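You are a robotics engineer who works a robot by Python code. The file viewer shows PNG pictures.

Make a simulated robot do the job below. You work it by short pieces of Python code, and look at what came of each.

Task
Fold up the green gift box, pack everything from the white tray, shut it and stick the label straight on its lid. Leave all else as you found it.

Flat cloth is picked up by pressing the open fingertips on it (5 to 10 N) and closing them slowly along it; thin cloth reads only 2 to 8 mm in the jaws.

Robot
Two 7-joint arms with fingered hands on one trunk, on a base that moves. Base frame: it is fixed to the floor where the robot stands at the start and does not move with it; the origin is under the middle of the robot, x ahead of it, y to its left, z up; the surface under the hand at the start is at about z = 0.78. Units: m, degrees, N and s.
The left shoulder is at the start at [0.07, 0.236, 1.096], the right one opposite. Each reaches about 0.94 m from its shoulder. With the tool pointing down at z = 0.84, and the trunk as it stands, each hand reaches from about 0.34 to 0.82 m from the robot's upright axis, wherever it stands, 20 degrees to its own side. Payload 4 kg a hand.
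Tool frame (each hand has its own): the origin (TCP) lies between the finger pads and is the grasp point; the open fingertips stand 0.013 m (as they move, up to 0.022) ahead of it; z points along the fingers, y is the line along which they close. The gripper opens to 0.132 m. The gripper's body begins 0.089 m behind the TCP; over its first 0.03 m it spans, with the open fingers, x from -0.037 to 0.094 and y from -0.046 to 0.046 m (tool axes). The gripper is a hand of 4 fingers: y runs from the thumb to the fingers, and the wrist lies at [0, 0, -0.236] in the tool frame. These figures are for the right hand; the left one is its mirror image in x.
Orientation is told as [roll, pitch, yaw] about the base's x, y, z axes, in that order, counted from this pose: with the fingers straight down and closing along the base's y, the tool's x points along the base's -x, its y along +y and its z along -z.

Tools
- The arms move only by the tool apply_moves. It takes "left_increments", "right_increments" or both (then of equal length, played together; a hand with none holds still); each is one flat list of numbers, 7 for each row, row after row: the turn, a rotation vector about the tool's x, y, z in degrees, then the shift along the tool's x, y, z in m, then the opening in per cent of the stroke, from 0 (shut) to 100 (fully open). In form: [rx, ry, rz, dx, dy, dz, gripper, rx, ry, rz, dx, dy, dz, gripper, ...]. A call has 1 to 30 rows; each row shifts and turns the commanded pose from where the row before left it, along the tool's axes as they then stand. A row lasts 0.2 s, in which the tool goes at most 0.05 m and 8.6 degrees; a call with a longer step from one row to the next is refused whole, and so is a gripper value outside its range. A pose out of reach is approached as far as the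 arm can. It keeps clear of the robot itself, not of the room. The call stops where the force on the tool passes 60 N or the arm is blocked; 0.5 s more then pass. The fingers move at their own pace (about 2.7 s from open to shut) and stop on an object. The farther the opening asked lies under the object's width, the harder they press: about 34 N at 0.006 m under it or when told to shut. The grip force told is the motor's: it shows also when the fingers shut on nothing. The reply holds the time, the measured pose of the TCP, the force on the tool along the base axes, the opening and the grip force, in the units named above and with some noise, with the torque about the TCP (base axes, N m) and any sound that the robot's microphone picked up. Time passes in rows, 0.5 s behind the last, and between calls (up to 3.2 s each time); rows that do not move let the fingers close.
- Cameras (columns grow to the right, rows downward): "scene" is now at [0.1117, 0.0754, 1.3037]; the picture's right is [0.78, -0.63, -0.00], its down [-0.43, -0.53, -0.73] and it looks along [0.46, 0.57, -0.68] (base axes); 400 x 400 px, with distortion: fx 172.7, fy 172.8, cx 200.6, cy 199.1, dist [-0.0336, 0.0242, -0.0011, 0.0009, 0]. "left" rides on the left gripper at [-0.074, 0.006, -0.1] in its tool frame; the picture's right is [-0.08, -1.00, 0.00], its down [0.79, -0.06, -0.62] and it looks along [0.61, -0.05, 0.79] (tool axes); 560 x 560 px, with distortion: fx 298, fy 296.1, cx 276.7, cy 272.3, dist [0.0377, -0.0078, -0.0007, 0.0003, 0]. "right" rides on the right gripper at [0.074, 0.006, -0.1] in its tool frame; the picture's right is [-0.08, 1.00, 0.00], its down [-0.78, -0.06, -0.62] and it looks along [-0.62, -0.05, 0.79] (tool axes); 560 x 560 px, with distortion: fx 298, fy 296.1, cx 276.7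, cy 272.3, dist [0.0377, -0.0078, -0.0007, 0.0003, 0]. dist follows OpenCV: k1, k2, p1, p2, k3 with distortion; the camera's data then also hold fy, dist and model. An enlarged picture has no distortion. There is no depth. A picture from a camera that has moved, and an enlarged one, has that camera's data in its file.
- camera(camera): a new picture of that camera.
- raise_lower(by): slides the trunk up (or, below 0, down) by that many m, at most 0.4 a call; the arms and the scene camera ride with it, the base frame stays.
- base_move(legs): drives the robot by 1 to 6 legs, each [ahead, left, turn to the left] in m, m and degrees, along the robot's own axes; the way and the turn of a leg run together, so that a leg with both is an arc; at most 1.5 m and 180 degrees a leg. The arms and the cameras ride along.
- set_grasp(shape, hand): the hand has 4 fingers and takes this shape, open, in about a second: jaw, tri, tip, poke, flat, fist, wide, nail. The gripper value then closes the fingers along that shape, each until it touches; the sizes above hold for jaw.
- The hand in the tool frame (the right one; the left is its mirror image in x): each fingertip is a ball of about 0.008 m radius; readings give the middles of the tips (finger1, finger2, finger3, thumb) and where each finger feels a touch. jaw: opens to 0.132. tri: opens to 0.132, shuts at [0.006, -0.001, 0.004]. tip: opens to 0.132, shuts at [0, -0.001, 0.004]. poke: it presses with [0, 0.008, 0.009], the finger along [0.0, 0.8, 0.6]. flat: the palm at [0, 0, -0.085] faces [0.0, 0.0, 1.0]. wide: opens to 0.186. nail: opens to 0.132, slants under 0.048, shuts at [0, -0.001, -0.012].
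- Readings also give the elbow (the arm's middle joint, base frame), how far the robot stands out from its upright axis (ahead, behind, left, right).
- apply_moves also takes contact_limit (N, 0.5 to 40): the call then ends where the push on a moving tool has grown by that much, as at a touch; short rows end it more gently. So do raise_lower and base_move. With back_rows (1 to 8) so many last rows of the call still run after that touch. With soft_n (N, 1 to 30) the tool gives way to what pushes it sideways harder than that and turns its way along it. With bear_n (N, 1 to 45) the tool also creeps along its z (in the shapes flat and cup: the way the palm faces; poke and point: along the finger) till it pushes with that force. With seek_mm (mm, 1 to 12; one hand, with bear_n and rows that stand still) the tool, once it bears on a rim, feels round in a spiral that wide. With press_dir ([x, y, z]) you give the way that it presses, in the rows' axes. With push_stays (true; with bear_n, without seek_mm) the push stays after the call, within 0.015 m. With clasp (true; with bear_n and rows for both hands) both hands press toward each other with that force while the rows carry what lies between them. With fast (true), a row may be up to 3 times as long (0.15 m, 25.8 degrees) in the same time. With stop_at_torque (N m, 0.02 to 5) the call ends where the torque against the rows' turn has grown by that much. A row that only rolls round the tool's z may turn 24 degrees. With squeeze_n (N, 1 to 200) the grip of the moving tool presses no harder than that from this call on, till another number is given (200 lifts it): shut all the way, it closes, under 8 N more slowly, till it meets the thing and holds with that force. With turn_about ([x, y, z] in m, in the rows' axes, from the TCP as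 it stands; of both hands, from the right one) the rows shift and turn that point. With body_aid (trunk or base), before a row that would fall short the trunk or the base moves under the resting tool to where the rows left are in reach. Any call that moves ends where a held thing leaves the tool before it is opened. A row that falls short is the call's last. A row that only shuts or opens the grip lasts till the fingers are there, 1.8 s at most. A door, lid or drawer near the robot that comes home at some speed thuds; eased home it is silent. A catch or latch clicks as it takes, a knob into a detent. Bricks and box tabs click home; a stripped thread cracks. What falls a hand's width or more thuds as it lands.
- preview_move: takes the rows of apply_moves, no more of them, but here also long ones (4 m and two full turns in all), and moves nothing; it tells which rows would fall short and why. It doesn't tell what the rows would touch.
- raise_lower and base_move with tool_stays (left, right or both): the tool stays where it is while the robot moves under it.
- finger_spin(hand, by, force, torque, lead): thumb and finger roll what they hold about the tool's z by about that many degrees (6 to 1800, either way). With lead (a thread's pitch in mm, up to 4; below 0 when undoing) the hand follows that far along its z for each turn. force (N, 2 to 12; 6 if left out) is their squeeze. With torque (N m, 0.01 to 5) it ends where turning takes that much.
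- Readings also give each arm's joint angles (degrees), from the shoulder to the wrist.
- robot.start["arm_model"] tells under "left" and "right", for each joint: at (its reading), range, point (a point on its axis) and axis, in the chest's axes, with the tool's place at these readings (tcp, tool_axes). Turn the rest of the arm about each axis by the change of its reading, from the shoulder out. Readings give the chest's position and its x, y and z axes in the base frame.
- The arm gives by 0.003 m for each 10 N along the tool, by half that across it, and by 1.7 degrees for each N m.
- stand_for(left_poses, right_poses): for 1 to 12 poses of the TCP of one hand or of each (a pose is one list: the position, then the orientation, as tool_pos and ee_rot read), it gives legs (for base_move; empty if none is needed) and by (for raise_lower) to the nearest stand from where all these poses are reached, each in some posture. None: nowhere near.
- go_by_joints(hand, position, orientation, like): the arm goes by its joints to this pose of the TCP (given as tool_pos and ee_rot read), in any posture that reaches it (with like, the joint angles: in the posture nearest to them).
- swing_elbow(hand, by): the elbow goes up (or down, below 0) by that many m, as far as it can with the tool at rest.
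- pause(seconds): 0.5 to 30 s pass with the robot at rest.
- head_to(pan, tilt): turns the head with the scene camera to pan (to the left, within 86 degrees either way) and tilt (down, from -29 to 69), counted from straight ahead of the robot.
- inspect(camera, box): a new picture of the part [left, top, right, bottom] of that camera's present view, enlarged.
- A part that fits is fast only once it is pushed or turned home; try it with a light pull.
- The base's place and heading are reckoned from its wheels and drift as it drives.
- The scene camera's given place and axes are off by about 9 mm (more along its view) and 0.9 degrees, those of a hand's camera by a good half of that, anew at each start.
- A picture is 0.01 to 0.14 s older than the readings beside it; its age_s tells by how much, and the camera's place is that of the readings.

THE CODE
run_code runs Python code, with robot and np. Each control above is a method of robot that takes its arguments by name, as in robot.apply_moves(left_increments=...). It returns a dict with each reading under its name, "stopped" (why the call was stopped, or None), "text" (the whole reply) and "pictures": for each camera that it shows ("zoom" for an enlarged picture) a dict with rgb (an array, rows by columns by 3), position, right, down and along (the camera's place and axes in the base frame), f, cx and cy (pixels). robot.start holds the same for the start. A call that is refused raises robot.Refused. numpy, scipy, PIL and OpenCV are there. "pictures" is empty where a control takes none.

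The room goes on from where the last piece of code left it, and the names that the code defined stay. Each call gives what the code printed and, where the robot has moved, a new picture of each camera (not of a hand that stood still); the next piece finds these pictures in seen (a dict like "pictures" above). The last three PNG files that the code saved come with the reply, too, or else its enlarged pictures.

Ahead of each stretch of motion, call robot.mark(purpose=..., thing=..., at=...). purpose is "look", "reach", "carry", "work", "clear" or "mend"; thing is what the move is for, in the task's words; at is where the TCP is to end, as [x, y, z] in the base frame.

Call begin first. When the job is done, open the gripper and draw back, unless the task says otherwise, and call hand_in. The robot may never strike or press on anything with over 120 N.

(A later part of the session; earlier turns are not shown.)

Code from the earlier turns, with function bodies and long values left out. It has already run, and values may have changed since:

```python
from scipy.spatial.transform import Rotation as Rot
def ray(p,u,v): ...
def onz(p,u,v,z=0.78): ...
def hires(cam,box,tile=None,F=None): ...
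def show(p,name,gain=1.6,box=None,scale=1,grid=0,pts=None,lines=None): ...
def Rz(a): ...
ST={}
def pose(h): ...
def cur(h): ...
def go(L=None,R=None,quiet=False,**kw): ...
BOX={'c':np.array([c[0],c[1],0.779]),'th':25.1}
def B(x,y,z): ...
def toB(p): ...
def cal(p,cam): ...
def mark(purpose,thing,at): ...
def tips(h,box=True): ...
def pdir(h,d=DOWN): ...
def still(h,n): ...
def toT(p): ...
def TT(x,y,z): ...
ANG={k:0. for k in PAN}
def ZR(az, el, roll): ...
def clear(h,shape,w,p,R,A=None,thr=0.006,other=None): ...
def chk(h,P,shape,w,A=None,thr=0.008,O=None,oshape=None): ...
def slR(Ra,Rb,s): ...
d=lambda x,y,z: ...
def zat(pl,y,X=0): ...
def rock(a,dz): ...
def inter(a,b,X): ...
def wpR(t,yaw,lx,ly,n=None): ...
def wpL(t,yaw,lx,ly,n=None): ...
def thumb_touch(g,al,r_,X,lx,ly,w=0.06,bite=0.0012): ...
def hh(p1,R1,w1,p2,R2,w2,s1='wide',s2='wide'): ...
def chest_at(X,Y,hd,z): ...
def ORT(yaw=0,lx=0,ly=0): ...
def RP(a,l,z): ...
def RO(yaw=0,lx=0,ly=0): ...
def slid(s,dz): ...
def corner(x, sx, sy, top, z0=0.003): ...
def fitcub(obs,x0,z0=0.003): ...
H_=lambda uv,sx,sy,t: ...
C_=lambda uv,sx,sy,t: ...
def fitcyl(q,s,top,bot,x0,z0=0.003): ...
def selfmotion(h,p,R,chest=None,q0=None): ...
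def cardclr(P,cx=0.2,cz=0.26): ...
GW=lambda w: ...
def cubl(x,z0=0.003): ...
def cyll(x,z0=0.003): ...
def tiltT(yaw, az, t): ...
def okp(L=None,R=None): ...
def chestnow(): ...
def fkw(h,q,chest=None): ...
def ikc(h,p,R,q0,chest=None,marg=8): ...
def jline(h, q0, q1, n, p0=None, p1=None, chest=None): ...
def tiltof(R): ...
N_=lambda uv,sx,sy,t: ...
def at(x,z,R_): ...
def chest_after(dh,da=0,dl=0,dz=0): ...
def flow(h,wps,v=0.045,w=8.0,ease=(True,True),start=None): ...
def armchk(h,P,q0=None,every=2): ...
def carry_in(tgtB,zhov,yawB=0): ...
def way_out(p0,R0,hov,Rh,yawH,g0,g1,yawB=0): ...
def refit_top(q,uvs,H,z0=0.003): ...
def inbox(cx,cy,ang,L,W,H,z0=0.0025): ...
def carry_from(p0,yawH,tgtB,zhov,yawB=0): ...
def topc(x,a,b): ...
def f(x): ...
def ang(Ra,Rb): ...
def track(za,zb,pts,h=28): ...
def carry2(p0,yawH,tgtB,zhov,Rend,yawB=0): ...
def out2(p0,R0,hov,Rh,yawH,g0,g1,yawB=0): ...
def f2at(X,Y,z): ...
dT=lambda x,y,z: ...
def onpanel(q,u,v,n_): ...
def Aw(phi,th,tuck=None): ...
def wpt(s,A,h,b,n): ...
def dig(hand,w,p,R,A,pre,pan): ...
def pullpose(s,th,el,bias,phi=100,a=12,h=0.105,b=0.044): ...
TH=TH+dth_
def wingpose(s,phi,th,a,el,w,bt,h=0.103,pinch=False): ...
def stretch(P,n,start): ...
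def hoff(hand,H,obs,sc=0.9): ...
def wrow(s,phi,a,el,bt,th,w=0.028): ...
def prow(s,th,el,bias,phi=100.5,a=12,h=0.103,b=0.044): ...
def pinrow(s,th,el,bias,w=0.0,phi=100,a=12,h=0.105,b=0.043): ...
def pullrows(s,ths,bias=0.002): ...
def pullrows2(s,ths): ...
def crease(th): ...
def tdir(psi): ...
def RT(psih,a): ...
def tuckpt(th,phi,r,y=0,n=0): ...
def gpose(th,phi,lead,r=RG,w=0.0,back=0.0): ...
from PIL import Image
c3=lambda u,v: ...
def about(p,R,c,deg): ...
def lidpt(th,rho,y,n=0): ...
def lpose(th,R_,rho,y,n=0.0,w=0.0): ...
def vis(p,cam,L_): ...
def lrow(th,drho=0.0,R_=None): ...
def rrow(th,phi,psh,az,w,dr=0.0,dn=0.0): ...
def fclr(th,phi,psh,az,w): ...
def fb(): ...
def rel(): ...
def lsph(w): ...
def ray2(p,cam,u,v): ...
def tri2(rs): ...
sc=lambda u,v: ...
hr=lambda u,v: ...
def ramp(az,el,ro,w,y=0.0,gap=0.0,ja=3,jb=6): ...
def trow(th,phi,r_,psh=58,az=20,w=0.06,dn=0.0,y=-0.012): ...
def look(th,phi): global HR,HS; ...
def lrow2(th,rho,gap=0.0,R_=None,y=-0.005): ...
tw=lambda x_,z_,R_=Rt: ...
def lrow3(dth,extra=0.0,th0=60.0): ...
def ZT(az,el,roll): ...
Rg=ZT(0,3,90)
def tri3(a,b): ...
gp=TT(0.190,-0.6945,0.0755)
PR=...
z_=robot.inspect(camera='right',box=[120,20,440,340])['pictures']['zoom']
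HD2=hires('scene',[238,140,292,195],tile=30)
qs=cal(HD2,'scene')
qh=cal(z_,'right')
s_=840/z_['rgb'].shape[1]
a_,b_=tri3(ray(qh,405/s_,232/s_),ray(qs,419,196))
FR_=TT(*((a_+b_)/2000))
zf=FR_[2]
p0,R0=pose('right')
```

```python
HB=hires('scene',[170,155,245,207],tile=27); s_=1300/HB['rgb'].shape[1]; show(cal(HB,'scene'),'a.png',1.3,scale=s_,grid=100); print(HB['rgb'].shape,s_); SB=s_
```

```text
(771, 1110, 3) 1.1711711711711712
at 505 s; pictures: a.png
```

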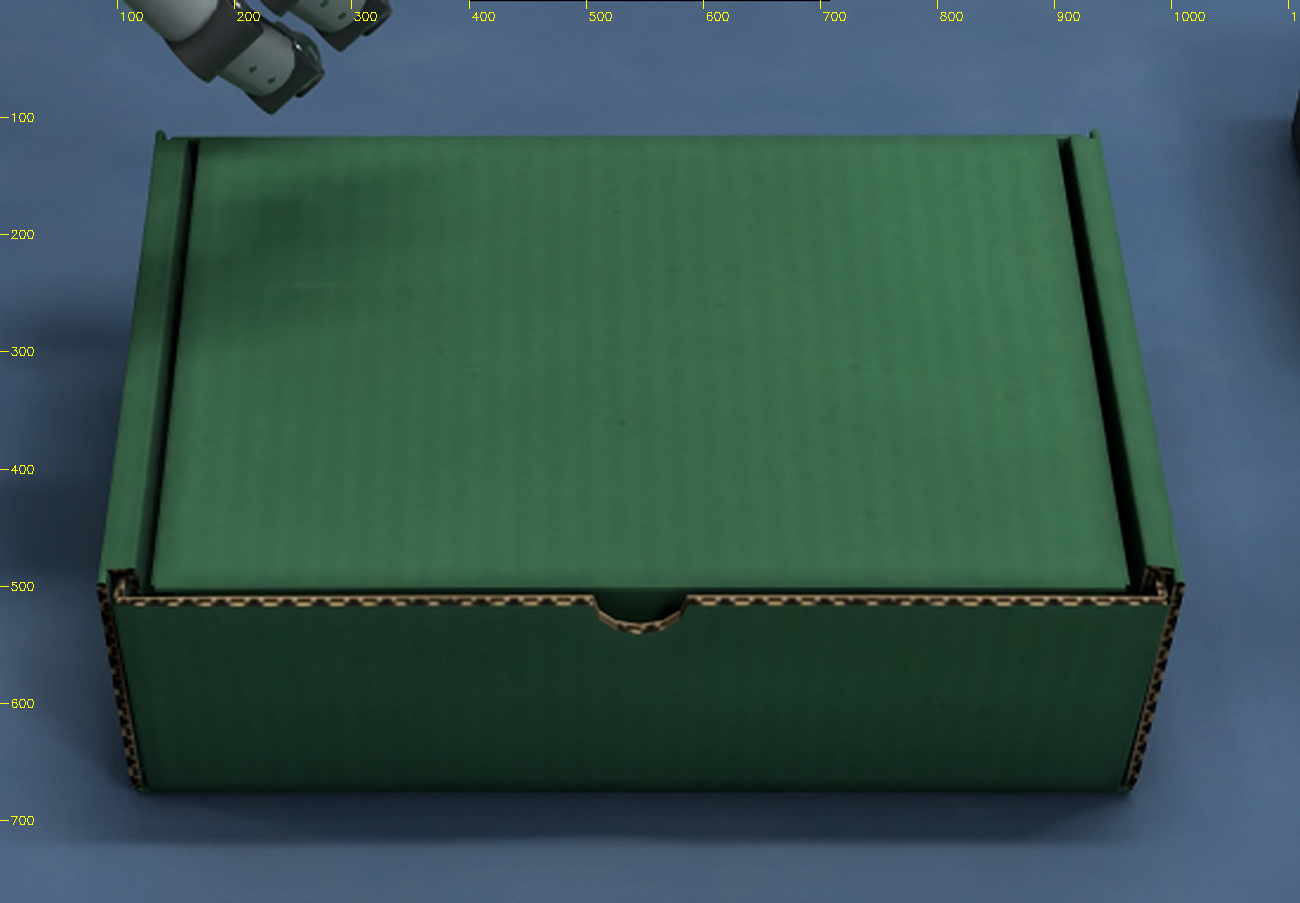

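```python
q=cal(HB,'scene')
for z0 in(0.077,0.079):
    LC=np.array([onz(q,u/SB,v/SB,0.78+z0) for u,v in((199,139),(1057,137),(1128,588),(153,589))]); Pb=np.array([toB(a) for a in LC]); print(z0,np.round(Pb[:,:2]*1000,1).tolist())
an=[np.degrees(np.arctan2(Pb[1,0]-Pb[0,0],Pb[0,1]-Pb[1,1])),np.degrees(np.arctan2(Pb[2,0]-Pb[3,0],Pb[3,1]-Pb[2,1])),np.degrees(np.arctan2(Pb[0,1]-Pb[3,1],Pb[0,0]-Pb[3,0])),np.degrees(np.arctan2(Pb[1,1]-Pb[2,1],Pb[1,0]-Pb[2,0]))]
print(np.round(an,2),Pb.mean(0),BOX['th']-TH)
print('floor front',[np.round(toB(onz(q,u/SB,v/SB,0.781))*1000,1) for u,v in((150,793),(1125,792))])
```

```text
0.077 [[80.7, 117.1], [80.7, -115.5], [-86.6, -114.1], [-86.6, 115.3]]
0.079 [[78.1, 116.8], [78.2, -115.0], [-88.4, -113.6], [-88.5, 115.0]]
[ 0.02  0.01  0.63 -0.48] [-0.0051  0.0008  0.079 ] 0.7090207282803362
floor front [array([-86.6, 124. ,   1. ]), array([ -86.4, -124.6,    1. ])]
at 505 s; pictures: none, as the robot has not moved
```

```python
BOX['c']=BOX['c']+d(-0.0025,0.0005,0)
FE=np.array([-0.001,0.0085,0.109])   # far edge's middle in the tool frame
def labpose(el,h,X=0.0575,Y=-0.020,yaw=0.0):
    R_=ZR(yaw,el,90); return (B(X,Y,0.0785+h)-R_@FE,R_,0)
p0,R0,_=cur('right'); e_=labpose(20,0.012)
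PR=flow('right',[(p0+dT(-0.012,0.035,0.040),slR(R0,e_[1],0.12),0),(B(-0.025,-0.13,0.162),slR(R0,e_[1],0.5),0),(e_[0]+d(0,-0.02,0.008),slR(R0,e_[1],0.95),0),e_],v=0.032)
for b in PR: print(np.round(toB(b[0])*1000),np.round(toB(b[0]+b[1]@FE)*1000),clear('right','wide',0.002,b[0],b[1],ANG,0.012,('left','wide',0.008)+pose('left')))
if okp(None,PR):
    mark('carry','label',PR[-1][0]); r=go(None,PR)
HB=hires('scene',[175,150,240,200],tile=27); SB=1200/HB['rgb'].shape[1]
tg=[np.array([B(x_,y_,0.0785) for x_,y_ in((0.0575,0.0178),(0.0575,-0.0578),(-0.0575,-0.0578),(-0.0575,0.0178),(0.0575,0.0178))])]
show(cal(HB,'scene'),'a.png',1.0,scale=SB,lines=tg)
HL=robot.camera(camera='left')['pictures']['left']; HR=robot.camera(camera='right')['pictures']['right']
show(cal(HL,'left'),'b.png',1.3,scale=1.6,lines=vis(HL,'left',tg)); show(cal(HR,'right'),'c.png',1.3,scale=1.6,lines=vis(HR,'right',tg))
```

```text
[  18. -259.  119.] [ 126. -259.  104.] ['label~f1d 20']
[  12. -240.  140.] [ 120. -240.  123.] []
[   3. -214.  150.] [ 110. -214.  130.] []
[  -7. -187.  156.] [ 100. -187.  133.] []
[ -16. -160.  160.] [  90. -160.  134.] []
[ -24. -132.  162.] [  81. -131.  132.] []
[ -32. -104.  160.] [  72. -103.  126.] []
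[-38. -76. 154.] [ 65. -75. 115.] []
[-41. -48. 146.] [ 59. -47. 103.] []
[-42. -30. 140.] [ 58. -29.  95.] []
[-42. -21. 136.] [ 58. -20.  90.] []
every row is in reach
right fingertips at the last pose, as now bent (base frame): [[0.433, 0.353, 0.912], [0.423, 0.374, 0.903], [0.415, 0.396, 0.913], [0.424, 0.375, 0.916]]
t 508.1 stopped: None
  right [0.4213 0.3717 0.9135]  box[-40.6 -23.4 133.5] rot [-70.2, 0.4, 113.3] F [0.5, 0.0, -0.5] w 0.0004 g 12.1 q [  56   25  -91  105   59  -73 -147]
  | right_touch: [-, [-0.0002, 0.0041, 0.0051], -, [0.0001, 0.0023, 0.0049]]
  | right joints allow a turn about the tool's z of: [180.0, -200.0]
at 508 s; pictures: scene, right, a.png, b.png, c.png
```

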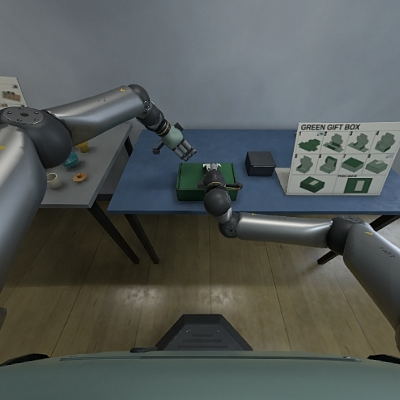

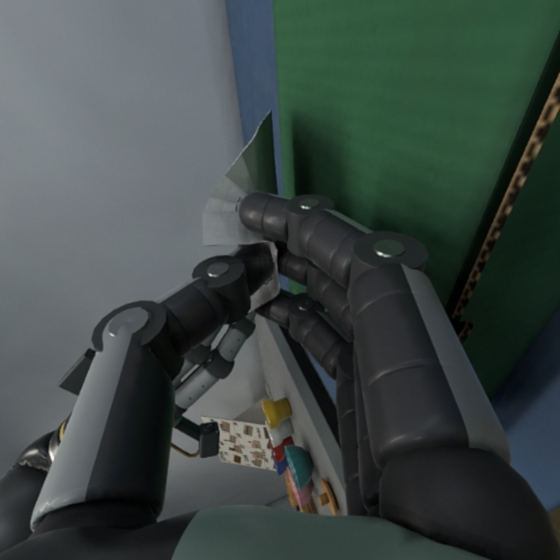

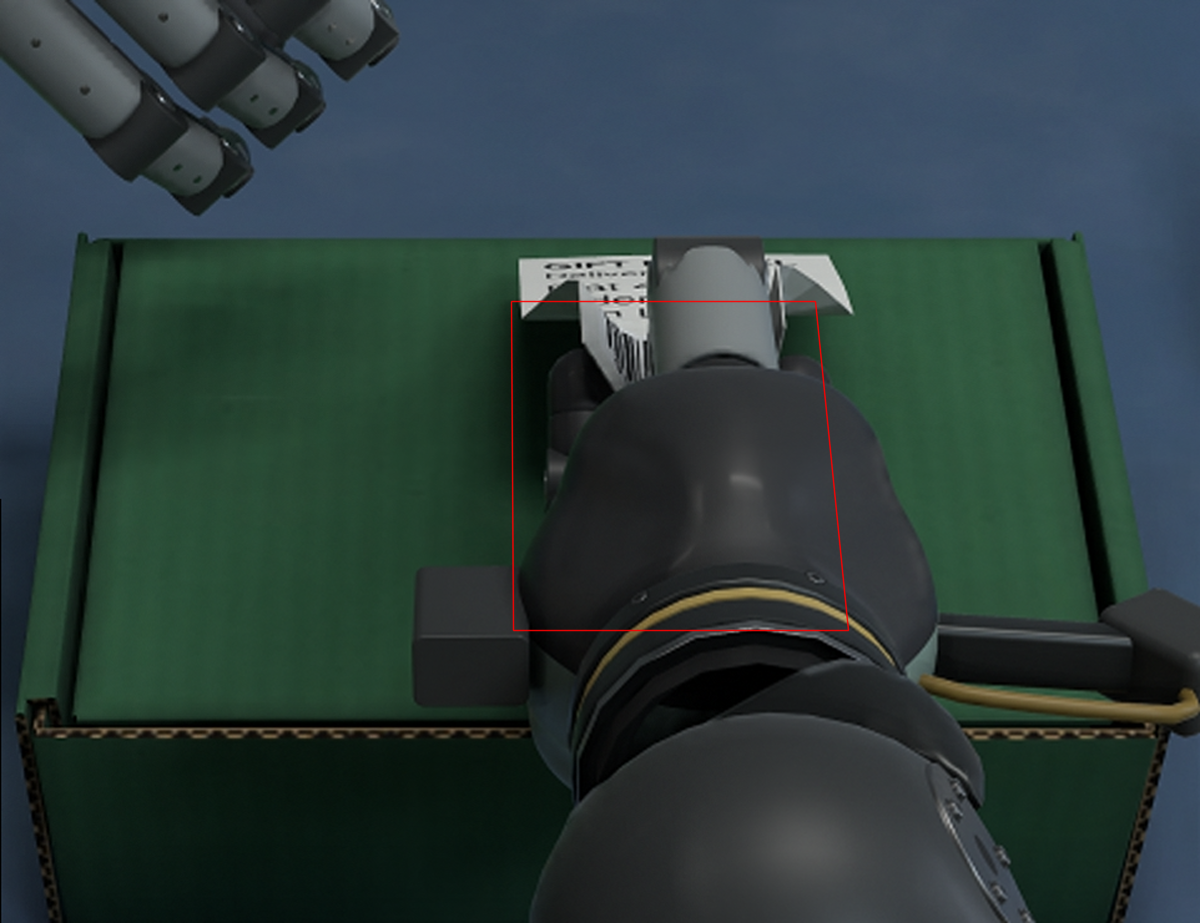

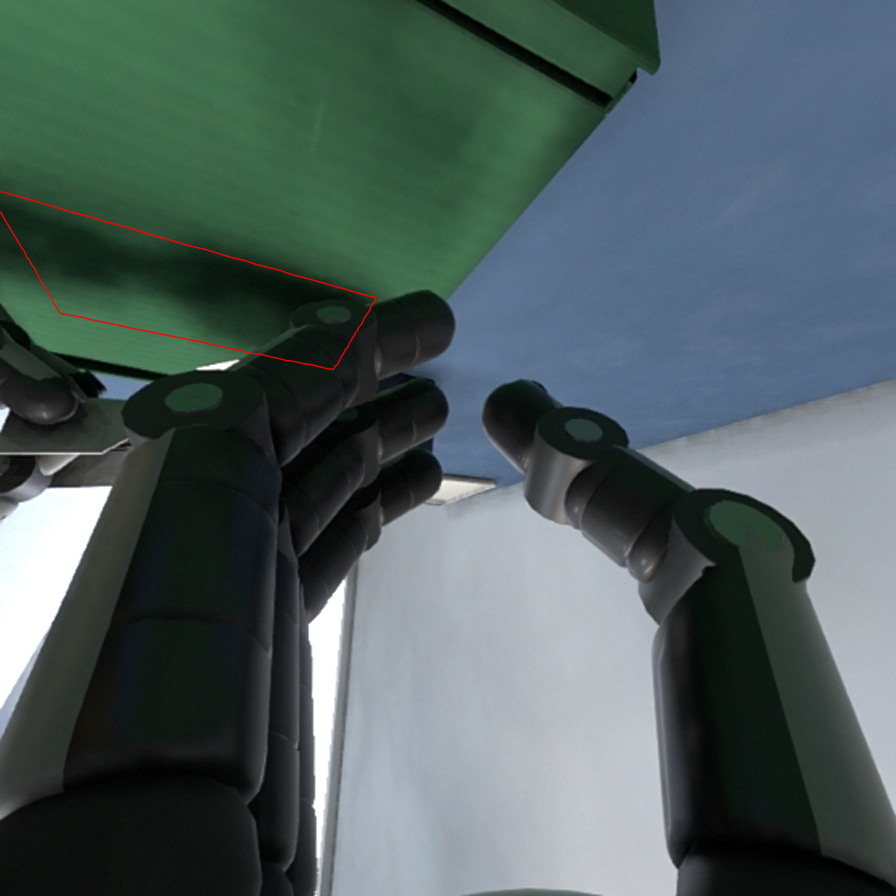

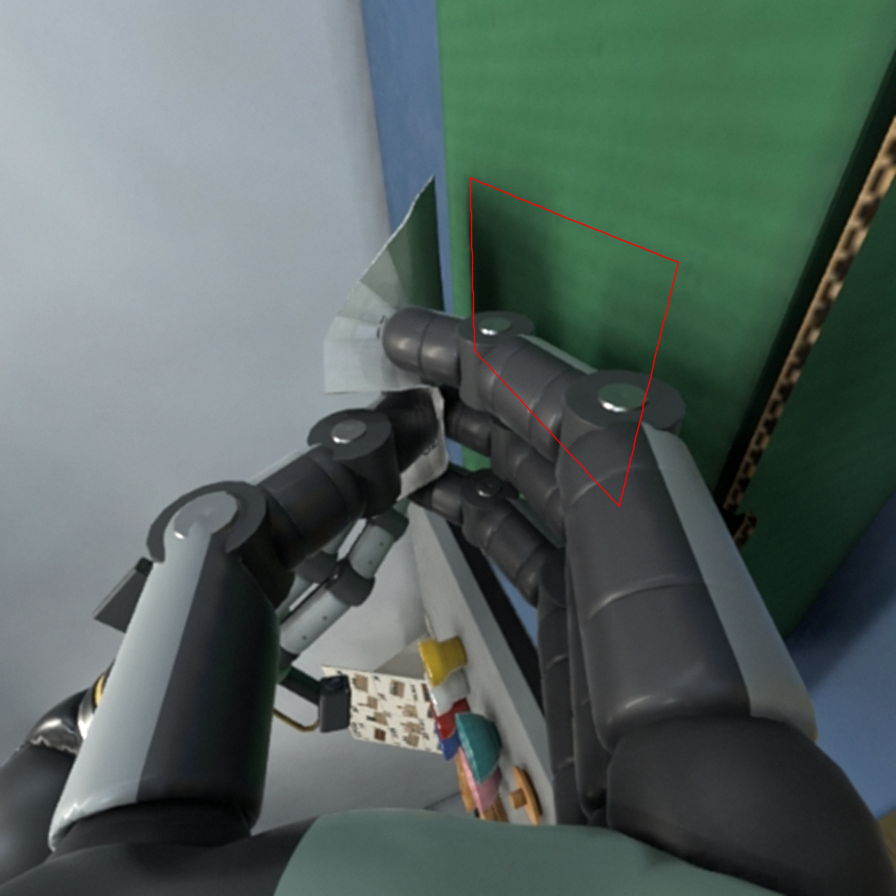

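```python
qs=cal(HB,'scene')
zr=hires('right',[245,95,305,205],tile=110); s_=900/zr['rgb'].shape[0]; show(cal(zr,'right'),'c.png',1.5,scale=s_,grid=100,lines=None); SZ=s_; print(zr['rgb'].shape,s_)
```

```text
(560, 560, 3) 1.6071428571428572
at 508 s; pictures: c.png
```

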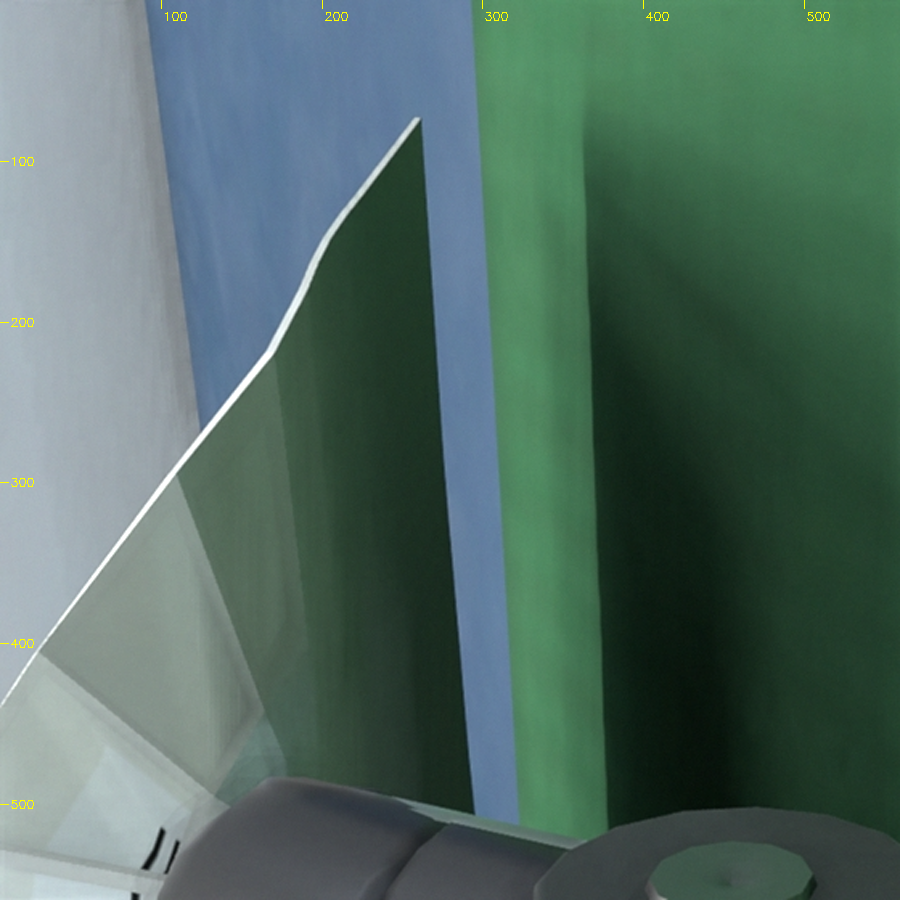

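```python
qh=cal(zr,'right')
def triB(a,b):
    x_,y_=tri3(a,b); return np.round(toB(TT(*(x_/1000)))*1000,1),np.round(toB(TT(*(y_/1000)))*1000,1)
print('far right',triB(ray(qh,420/SZ,119/SZ),ray(qs,830/SB,254/SB)))
o,d1=ray(qh,420/SZ,119/SZ); _,d2=ray(qh,473/SZ,810/SZ); nn=np.cross(d1,d2)
for uv in((830,254),(780,255),(650,257),(519,259)):
    os_,ds_=ray(qs,uv[0]/SB,uv[1]/SB); print(uv,np.round(toB(os_+ds_*((o-os_)@nn)/(ds_@nn))*1000,1))
# the same for the lid's back edge, as a check of the two cameras
o,d1=ray(qh,473/SZ,10/SZ); _,d2=ray(qh,519/SZ,815/SZ); nn=np.cross(d1,d2)
for uv in((830,239.5),(519,239.5)):
    os_,ds_=ray(qs,uv[0]/SB,uv[1]/SB); print('lid back',uv,np.round(toB(os_+ds_*((o-os_)@nn)/(ds_@nn))*1000,1))
print(np.round(np.degrees(Rot.from_matrix(labpose(20,0)[1].T@pose('right')[1]).as_rotvec()),2))
```

```text
far right (array([ 57.4, -60.3,  93. ]), array([ 57.5, -60.4,  93.1]))
(830, 254) [ 57.7 -60.4  93. ]
(780, 255) [ 57.3 -48.1  92.9]
(650, 257) [ 56.9 -16.2  92.7]
(519, 259) [56.5 16.  92.5]
lid back (830, 239.5) [ 78.9 -62.8  80.6]
lid back (519, 239.5) [79.9 15.8 79.9]
[ 0.2   0.14 -0.38]
at 508 s; pictures: none, as the robot has not moved
```

```python
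p0,R0,_=cur('right'); fe0=B(0.05705,-0.0222,0.0927); FEm=R0.T@(fe0-p0); print(np.round(FEm*1000,1))
Rn=Rz(-1.0)@R0; fe1=B(0.0535,-0.0197,0.0927)
PR=[(fe0+(fe1-fe0)*a_+d(0,0,-b_)-slR(R0,Rn,a_)@FEm,slR(R0,Rn,a_),0) for a_,b_ in((0.4,0.001),(0.85,0.003),(1,0.006),(1,0.009),(1,0.0115),(1,0.0132))]
pl0,Rl0,gl=cur('left'); F1T=np.array([-0.023,0.0118,0.005])
def ltip(x_,y_,z_,R_=None): R_=Rl0 if R_ is None else R_; return (B(x_,y_,z_+0.008)-R_@F1T,R_,gl)
print(np.round(tips('left')*1000,1),np.round(toB(pl0+Rl0@F1T)*1000,1))
PL=stretch(flow('left',[ltip(0.047,0.0,0.118),ltip(0.046,-0.043,0.100)],v=0.03),6,cur('left'))
print(clear('left','wide',0.008,*ltip(0.046,-0.043,0.080)[:2],ANG,0.012,('right','wide',0.002,PR[-1][0],PR[-1][1])),clear('right','wide',0.002,PR[-1][0],PR[-1][1],ANG,0.015))
for b in PL: print(np.round(toB(b[0]+b[1]@F1T)*1000))
if okp(PL,PR):
    mark('carry','label',PR[-1][0]); r=go(PL,PR)
HB=hires('scene',[175,150,240,200],tile=27); SB=1200/HB['rgb'].shape[1]
tg=[np.array([B(x_,y_,0.080) for x_,y_ in((0.0535,0.0181),(0.0535,-0.0575),(-0.062,-0.0575),(-0.062,0.0181),(0.0535,0.0181))])]
show(cal(HB,'scene'),'a.png',1.0,scale=SB,lines=tg)
HL=robot.camera(camera='left')['pictures']['left']; HR=robot.camera(camera='right')['pictures']['right']
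show(cal(HL,'left'),'b.png',1.1,scale=1.6,lines=vis(HL,'left',tg)); show(cal(HR,'right'),'c.png',1.3,scale=1.6,lines=vis(HR,'right',tg))
```

```text
[ -1.5   5.3 105.6]
[[ 50.   85.5 126.6]
 [ 57.   69.1 141.1]
 [ 64.2  51.2 153.4]
 [ 80.8  79.1 142.2]] [ 49.9  86.1 127.8]
['lid~f1d 1'] ['lid~f3m 13']
[ 49.  70. 128.]
[ 48.  40. 127.]
[ 47.  10. 126.]
[ 47. -19. 121.]
[ 46. -35. 113.]
[ 46. -43. 108.]
every row is in reach
left fingertips at the last pose, as now bent (base frame): [[0.508, 0.386, 0.888], [0.521, 0.374, 0.902], [0.534, 0.36, 0.915], [0.539, 0.392, 0.903]]
right fingertips at the last pose, as now bent (base frame): [[0.427, 0.356, 0.899], [0.419, 0.377, 0.891], [0.411, 0.398, 0.901], [0.42, 0.378, 0.904]]
t 510.5 stopped: None
  left [0.5269 0.3853 0.9062]  box[ 61.8 -52.7 126.2] rot [-0.2, 35.5, 135.1] F [-0.8, -0.2, 0.3] w 0.0072 g 0.2 q [  94   -3 -113   32  -43   36  -13]
  right [0.4156 0.3758 0.9001]  box[-44.2 -17.4 120.1] rot [-70.0, 0.2, 112.2] F [-0.5, 0.3, 0.3] w 0.0004 g 11.8 q [  58   23  -96  103   64  -74 -148]
  | right_touch: [-, [0.0, 0.0024, 0.0052], -, [-0.0005, 0.0021, 0.0037]]
  | left joints allow a turn about the tool's z of: [200.0, -200.0]
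  | right joints allow a turn about the tool's z of: [190.0, -210.0]
at 510 s; pictures: scene, right, left, a.png, b.png, c.png
```

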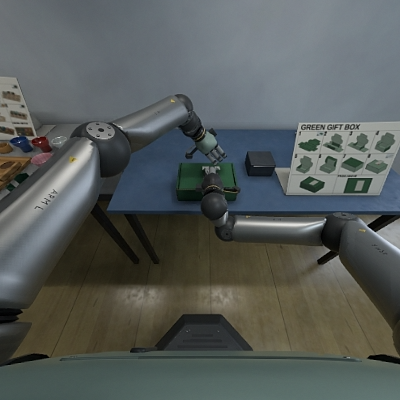

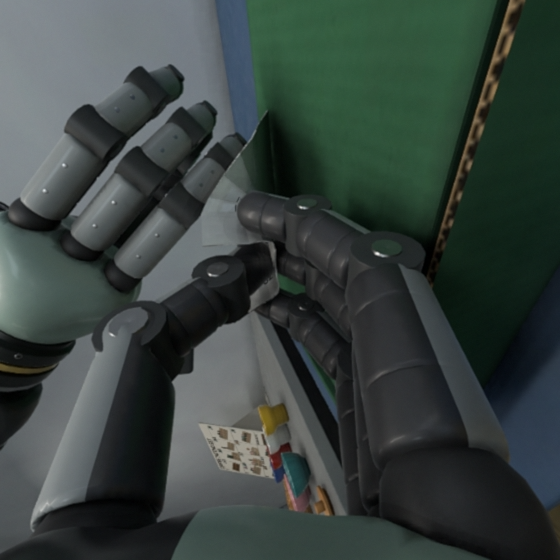

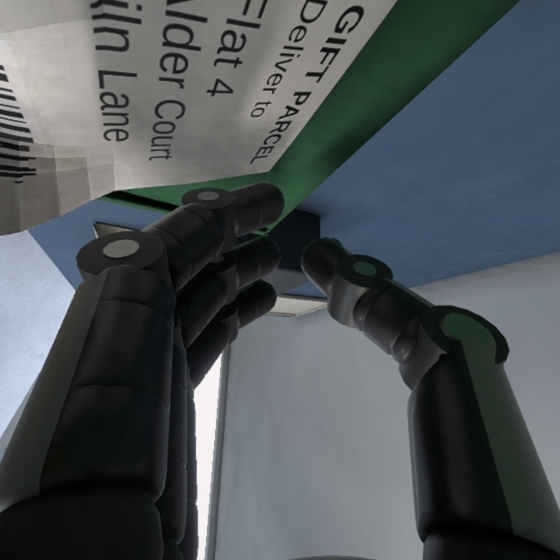

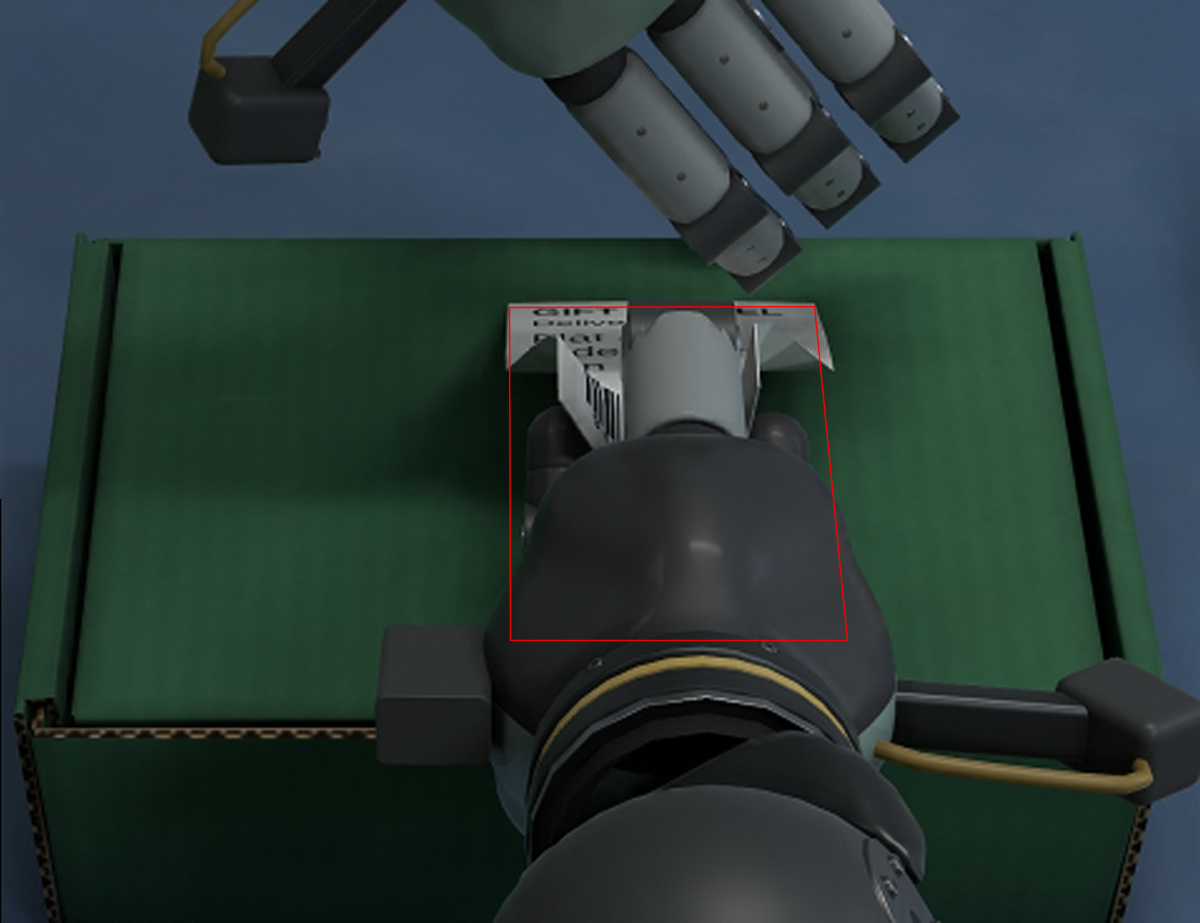

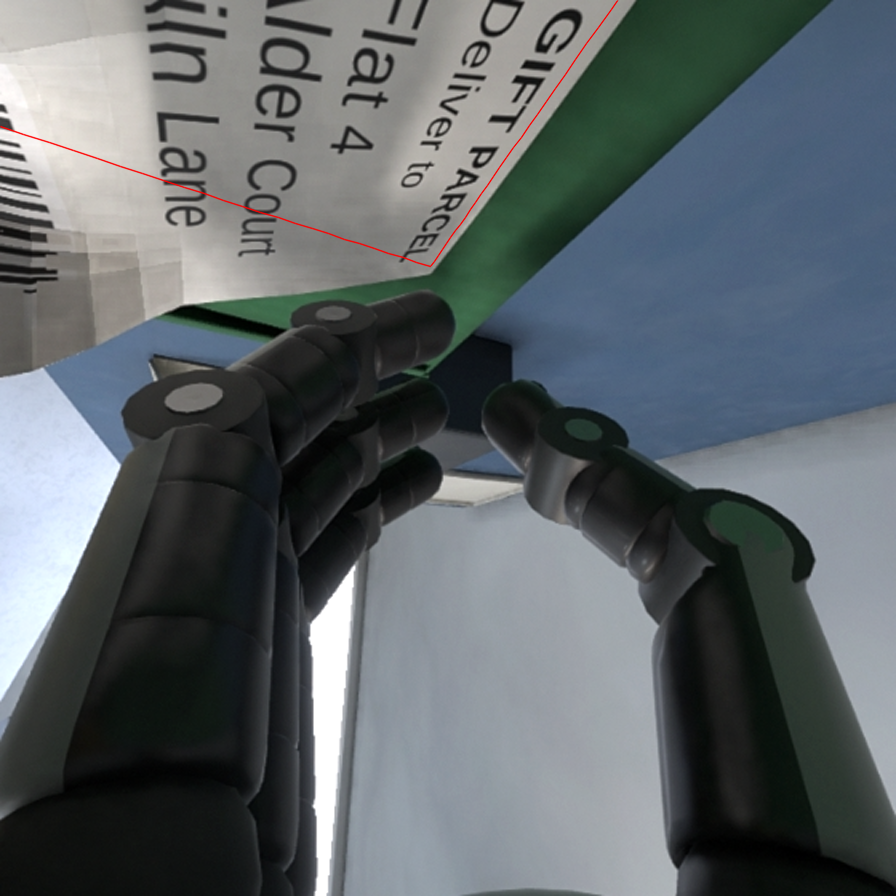

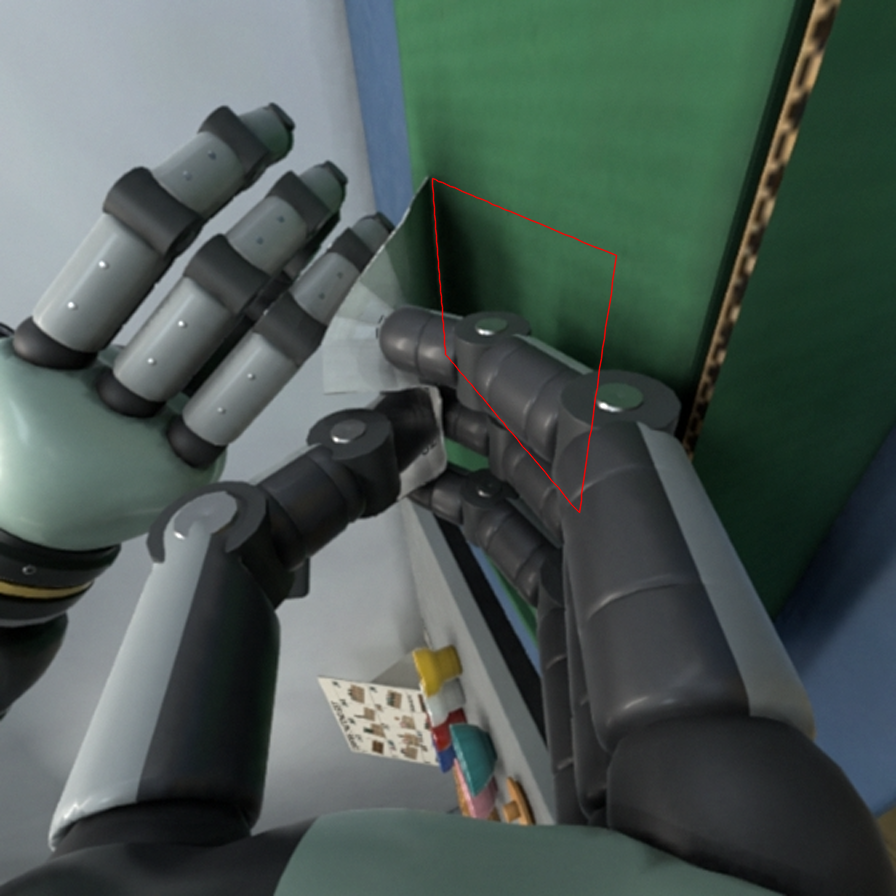

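```python
p0,R0,_=cur('right'); pl0,Rl0,gl=cur('left')
zs=[0.095,0.090,0.086,0.083,0.081,0.079,0.077,0.075,0.073]
PL=[ltip(0.046,-0.043,z_) for z_ in zs]; PR=[(p0+d(0,0,-min(0.0045,0.0015*(i+1))),R0,0) for i in range(len(zs))]
if okp(PL,PR):
    mark('work','label (press its far end on the lid)',PL[5][0]); r=go(PL,PR,contact_limit=5)
print(np.round(tips('left')[0]*1000,1))
def lookL():
    global HB,HL,HR,SB
    HB=hires('scene',[175,150,240,200],tile=27); SB=1100/HB['rgb'].shape[1]; show(cal(HB,'scene'),'a.png',1.0,scale=SB,lines=tg)
lookL()
```

```text
every row is in reach
left fingertips at the last pose, as now bent (base frame): [[0.509, 0.386, 0.86], [0.522, 0.374, 0.874], [0.536, 0.36, 0.887], [0.54, 0.393, 0.875]]
right fingertips at the last pose, as now bent (base frame): [[0.428, 0.356, 0.896], [0.419, 0.377, 0.886], [0.411, 0.398, 0.896], [0.42, 0.378, 0.899]]
t 512.5 stopped: stopped in row 7 (left hand): the force on the tool changed by as much as was asked; the commanded pose now lies on the row's line, as far along as the tool got
  left [0.5298 0.3862 0.8872]  box[ 64.8 -53.  107.2] rot [-0.2, 35.5, 135.2] F [0.3, 0.0, 0.4] w 0.0075 g 0.2 q [  92   -4 -115   29  -42   37  -13]
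  right [0.4164 0.3745 0.8968]  box[-43.9 -18.9 116.8] rot [-69.9, 0.2, 112.2] F [0.6, -1.3, 0.4] w 0.0004 g 12.4 q [  57   23  -96  103   64  -73 -147]
  | left_touch: [[-0.0278, 0.0099, 0.0143], -, -, -]
  | right_touch: [-, [-0.0005, 0.0016, 0.0044], -, [0.0, 0.0019, 0.0043]]
  | left joints allow a turn about the tool's z of: [190.0, -190.0]
  | right joints allow a turn about the tool's z of: [190.0, -210.0]
  | stopped in row 7 (left hand): the force on the tool changed by as much as was asked; the commanded pose now lies on the row's line, as far along as the tool got
[ 48.1 -42.   90.5]
at 512 s; pictures: scene, right, left, a.png
```

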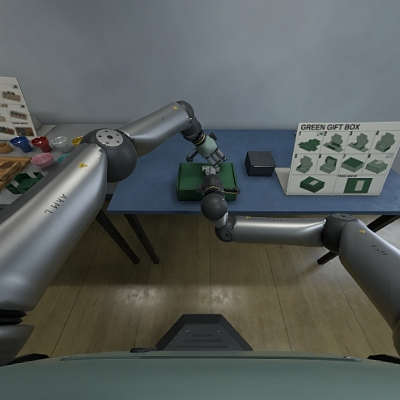

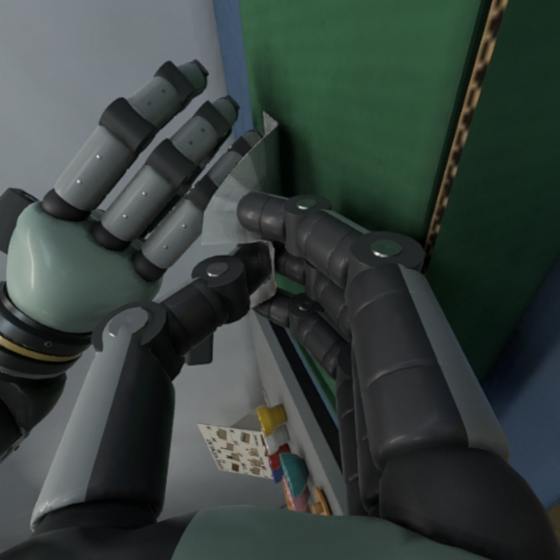

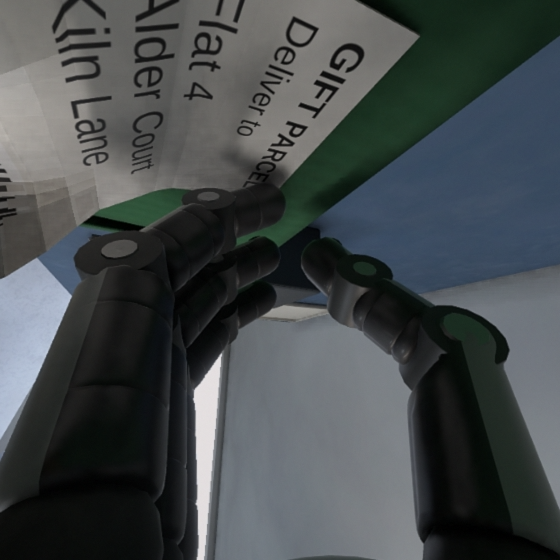

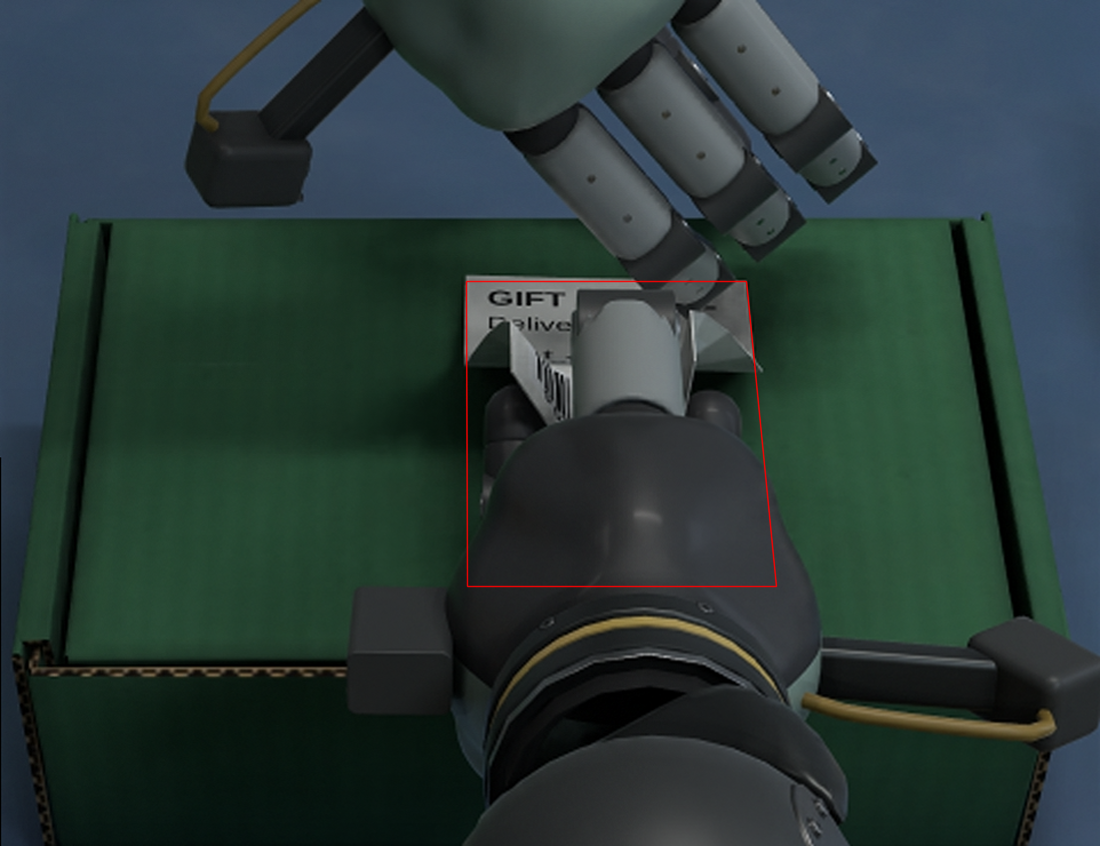

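```python
pl0,Rl0,gl=cur('left'); zc=toB(pl0+Rl0@F1T)[2]-0.008; print(zc)
PL=[ltip(0.046,-0.042,zc+0.004),ltip(0.046,-0.033,zc+0.009),ltip(0.046,-0.017,zc+0.011),ltip(0.046,-0.002,zc+0.009),ltip(0.046,0.005,zc+0.005),ltip(0.046,0.006,zc+0.002),ltip(0.046,0.006,zc+0.0003)]
if okp(PL,None):
    mark('work','label (press its far end on the lid)',PL[-1][0]); r=go(PL,None,quiet=True)
    r=go(still('left',5),None,bear_n=5,press_dir=pdir('left'),push_stays=True)
print(np.round(tips('left')[0]*1000,1)); lookL()
```

```text
0.08173974606307999
every row is in reach
left fingertips at the last pose, as now bent (base frame): [[0.488, 0.431, 0.871], [0.501, 0.417, 0.884], [0.515, 0.404, 0.898], [0.519, 0.436, 0.885]]
t 516.0 stopped: None
  left [0.5085 0.428  0.8871]  box[ 61.8  -6.2 107.1] rot [0.0, 35.5, 135.4] F [-1.1, 0.8, 5.6] w 0.008 g 0.2 q [  93    4 -111   38  -43   34  -16]
  | left_mean force: [-0.83, -0.72, 3.44]
  | left_still pressing with: 5
  | left_touch: [[-0.0266, 0.01, 0.0137], -, -, -]
  | right_mean force: [0.78, 0.78, -0.97]
  | right_touch: [-, [0.0009, 0.0019, 0.0059], -, [0.0003, 0.0024, 0.0039]]
  | left joints allow a turn about the tool's z of: [190.0, -210.0]
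[45.   4.8 90.4]
at 516 s; pictures: scene, left, a.png
```

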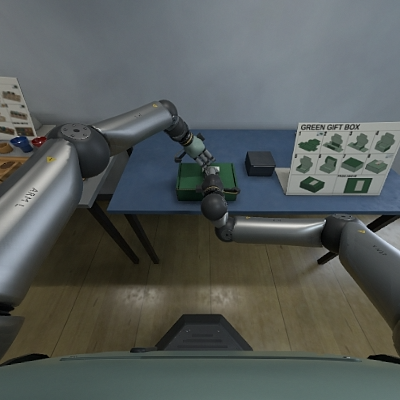

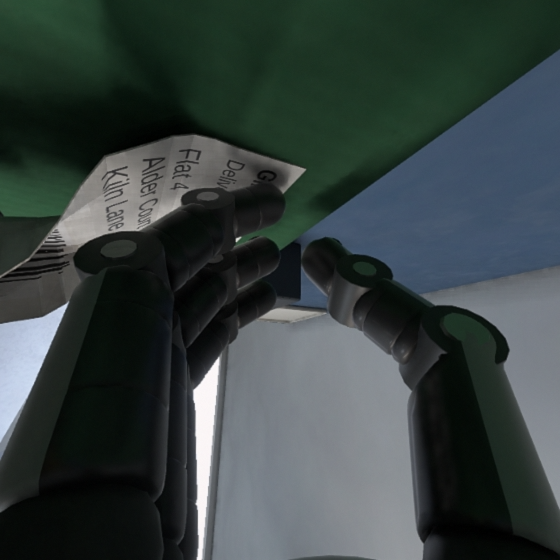

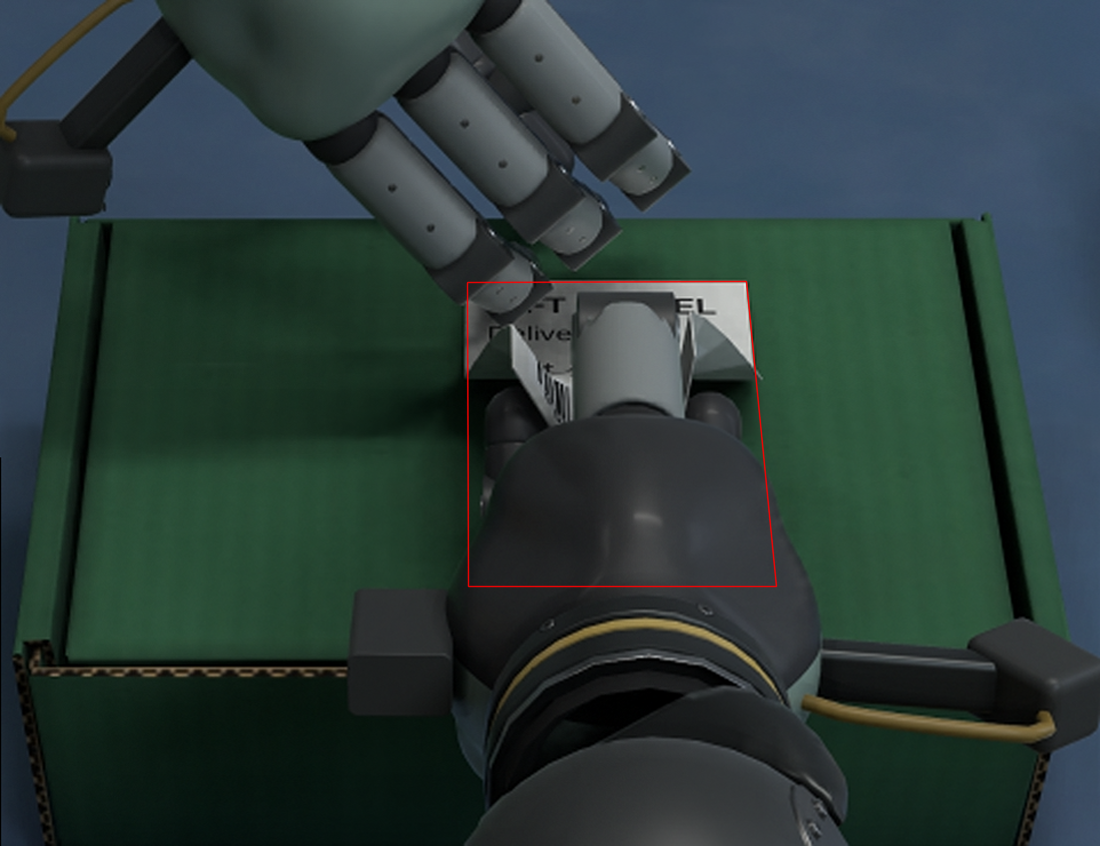

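```python
p0,R0,_=cur('right')
PR=[(p0+d(0,0,0.001),R0,GW(0.007)),(p0+d(-0.001,0,0.002),R0,GW(0.014)),(p0+d(-0.006,0,0.002),R0,GW(0.018)),(p0+d(-0.014,0,0.002),R0,GW(0.019)),(p0+d(-0.024,0,0.002),R0,GW(0.02)),(p0+d(-0.034,0,0.004),R0,GW(0.024)),(p0+d(-0.042,0,0.010),R0,GW(0.03))]
chk('right',PR,'wide',lambda i,b:b[2]/100*0.186,ANG,0.010)
if okp(None,PR):
    mark('clear','label',PR[-1][0]); r=go(None,PR)
lookL(); HR=robot.camera(camera='right')['pictures']['right']; show(cal(HR,'right'),'c.png',1.3,scale=1.6,lines=vis(HR,'right',tg))
```

```text
right 0 ['lid~f3m 7']
right 1 ['front~f2m 10', 'lid~f3m 6', 'tuck~f1m 9']
right 2 ['front~f1m 7', 'lid~f3m 5', 'tuck~f3m 6']
right 3 ['front~f1m 6', 'lid~f3m 5', 'tuck~f3m 6']
right 4 ['front~f2m 4', 'lid~f3d 9', 'tuck~f3d 9']
right 5 ['front~f2d 8']
every row is in reach
right fingertips at the last pose, as now bent (base frame): [[0.389, 0.338, 0.905], [0.38, 0.359, 0.895], [0.372, 0.381, 0.906], [0.382, 0.36, 0.909]]
t 519.5 stopped: None
  right [0.3771 0.3584 0.9051]  box[-86.4 -18.1 125.1] rot [-70.0, 0.3, 112.1] F [0.0, -0.2, -0.2] w 0.0298 g 0.0 q [  82   16 -129  108   85  -90 -138]
  | left_still pressing with: 5
  | left_touch: [[-0.028, 0.0095, 0.0136], -, -, -]
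  | right joints allow a turn about the tool's z of: [310.0, -160.0]
at 519 s; pictures: scene, right, a.png, c.png
```

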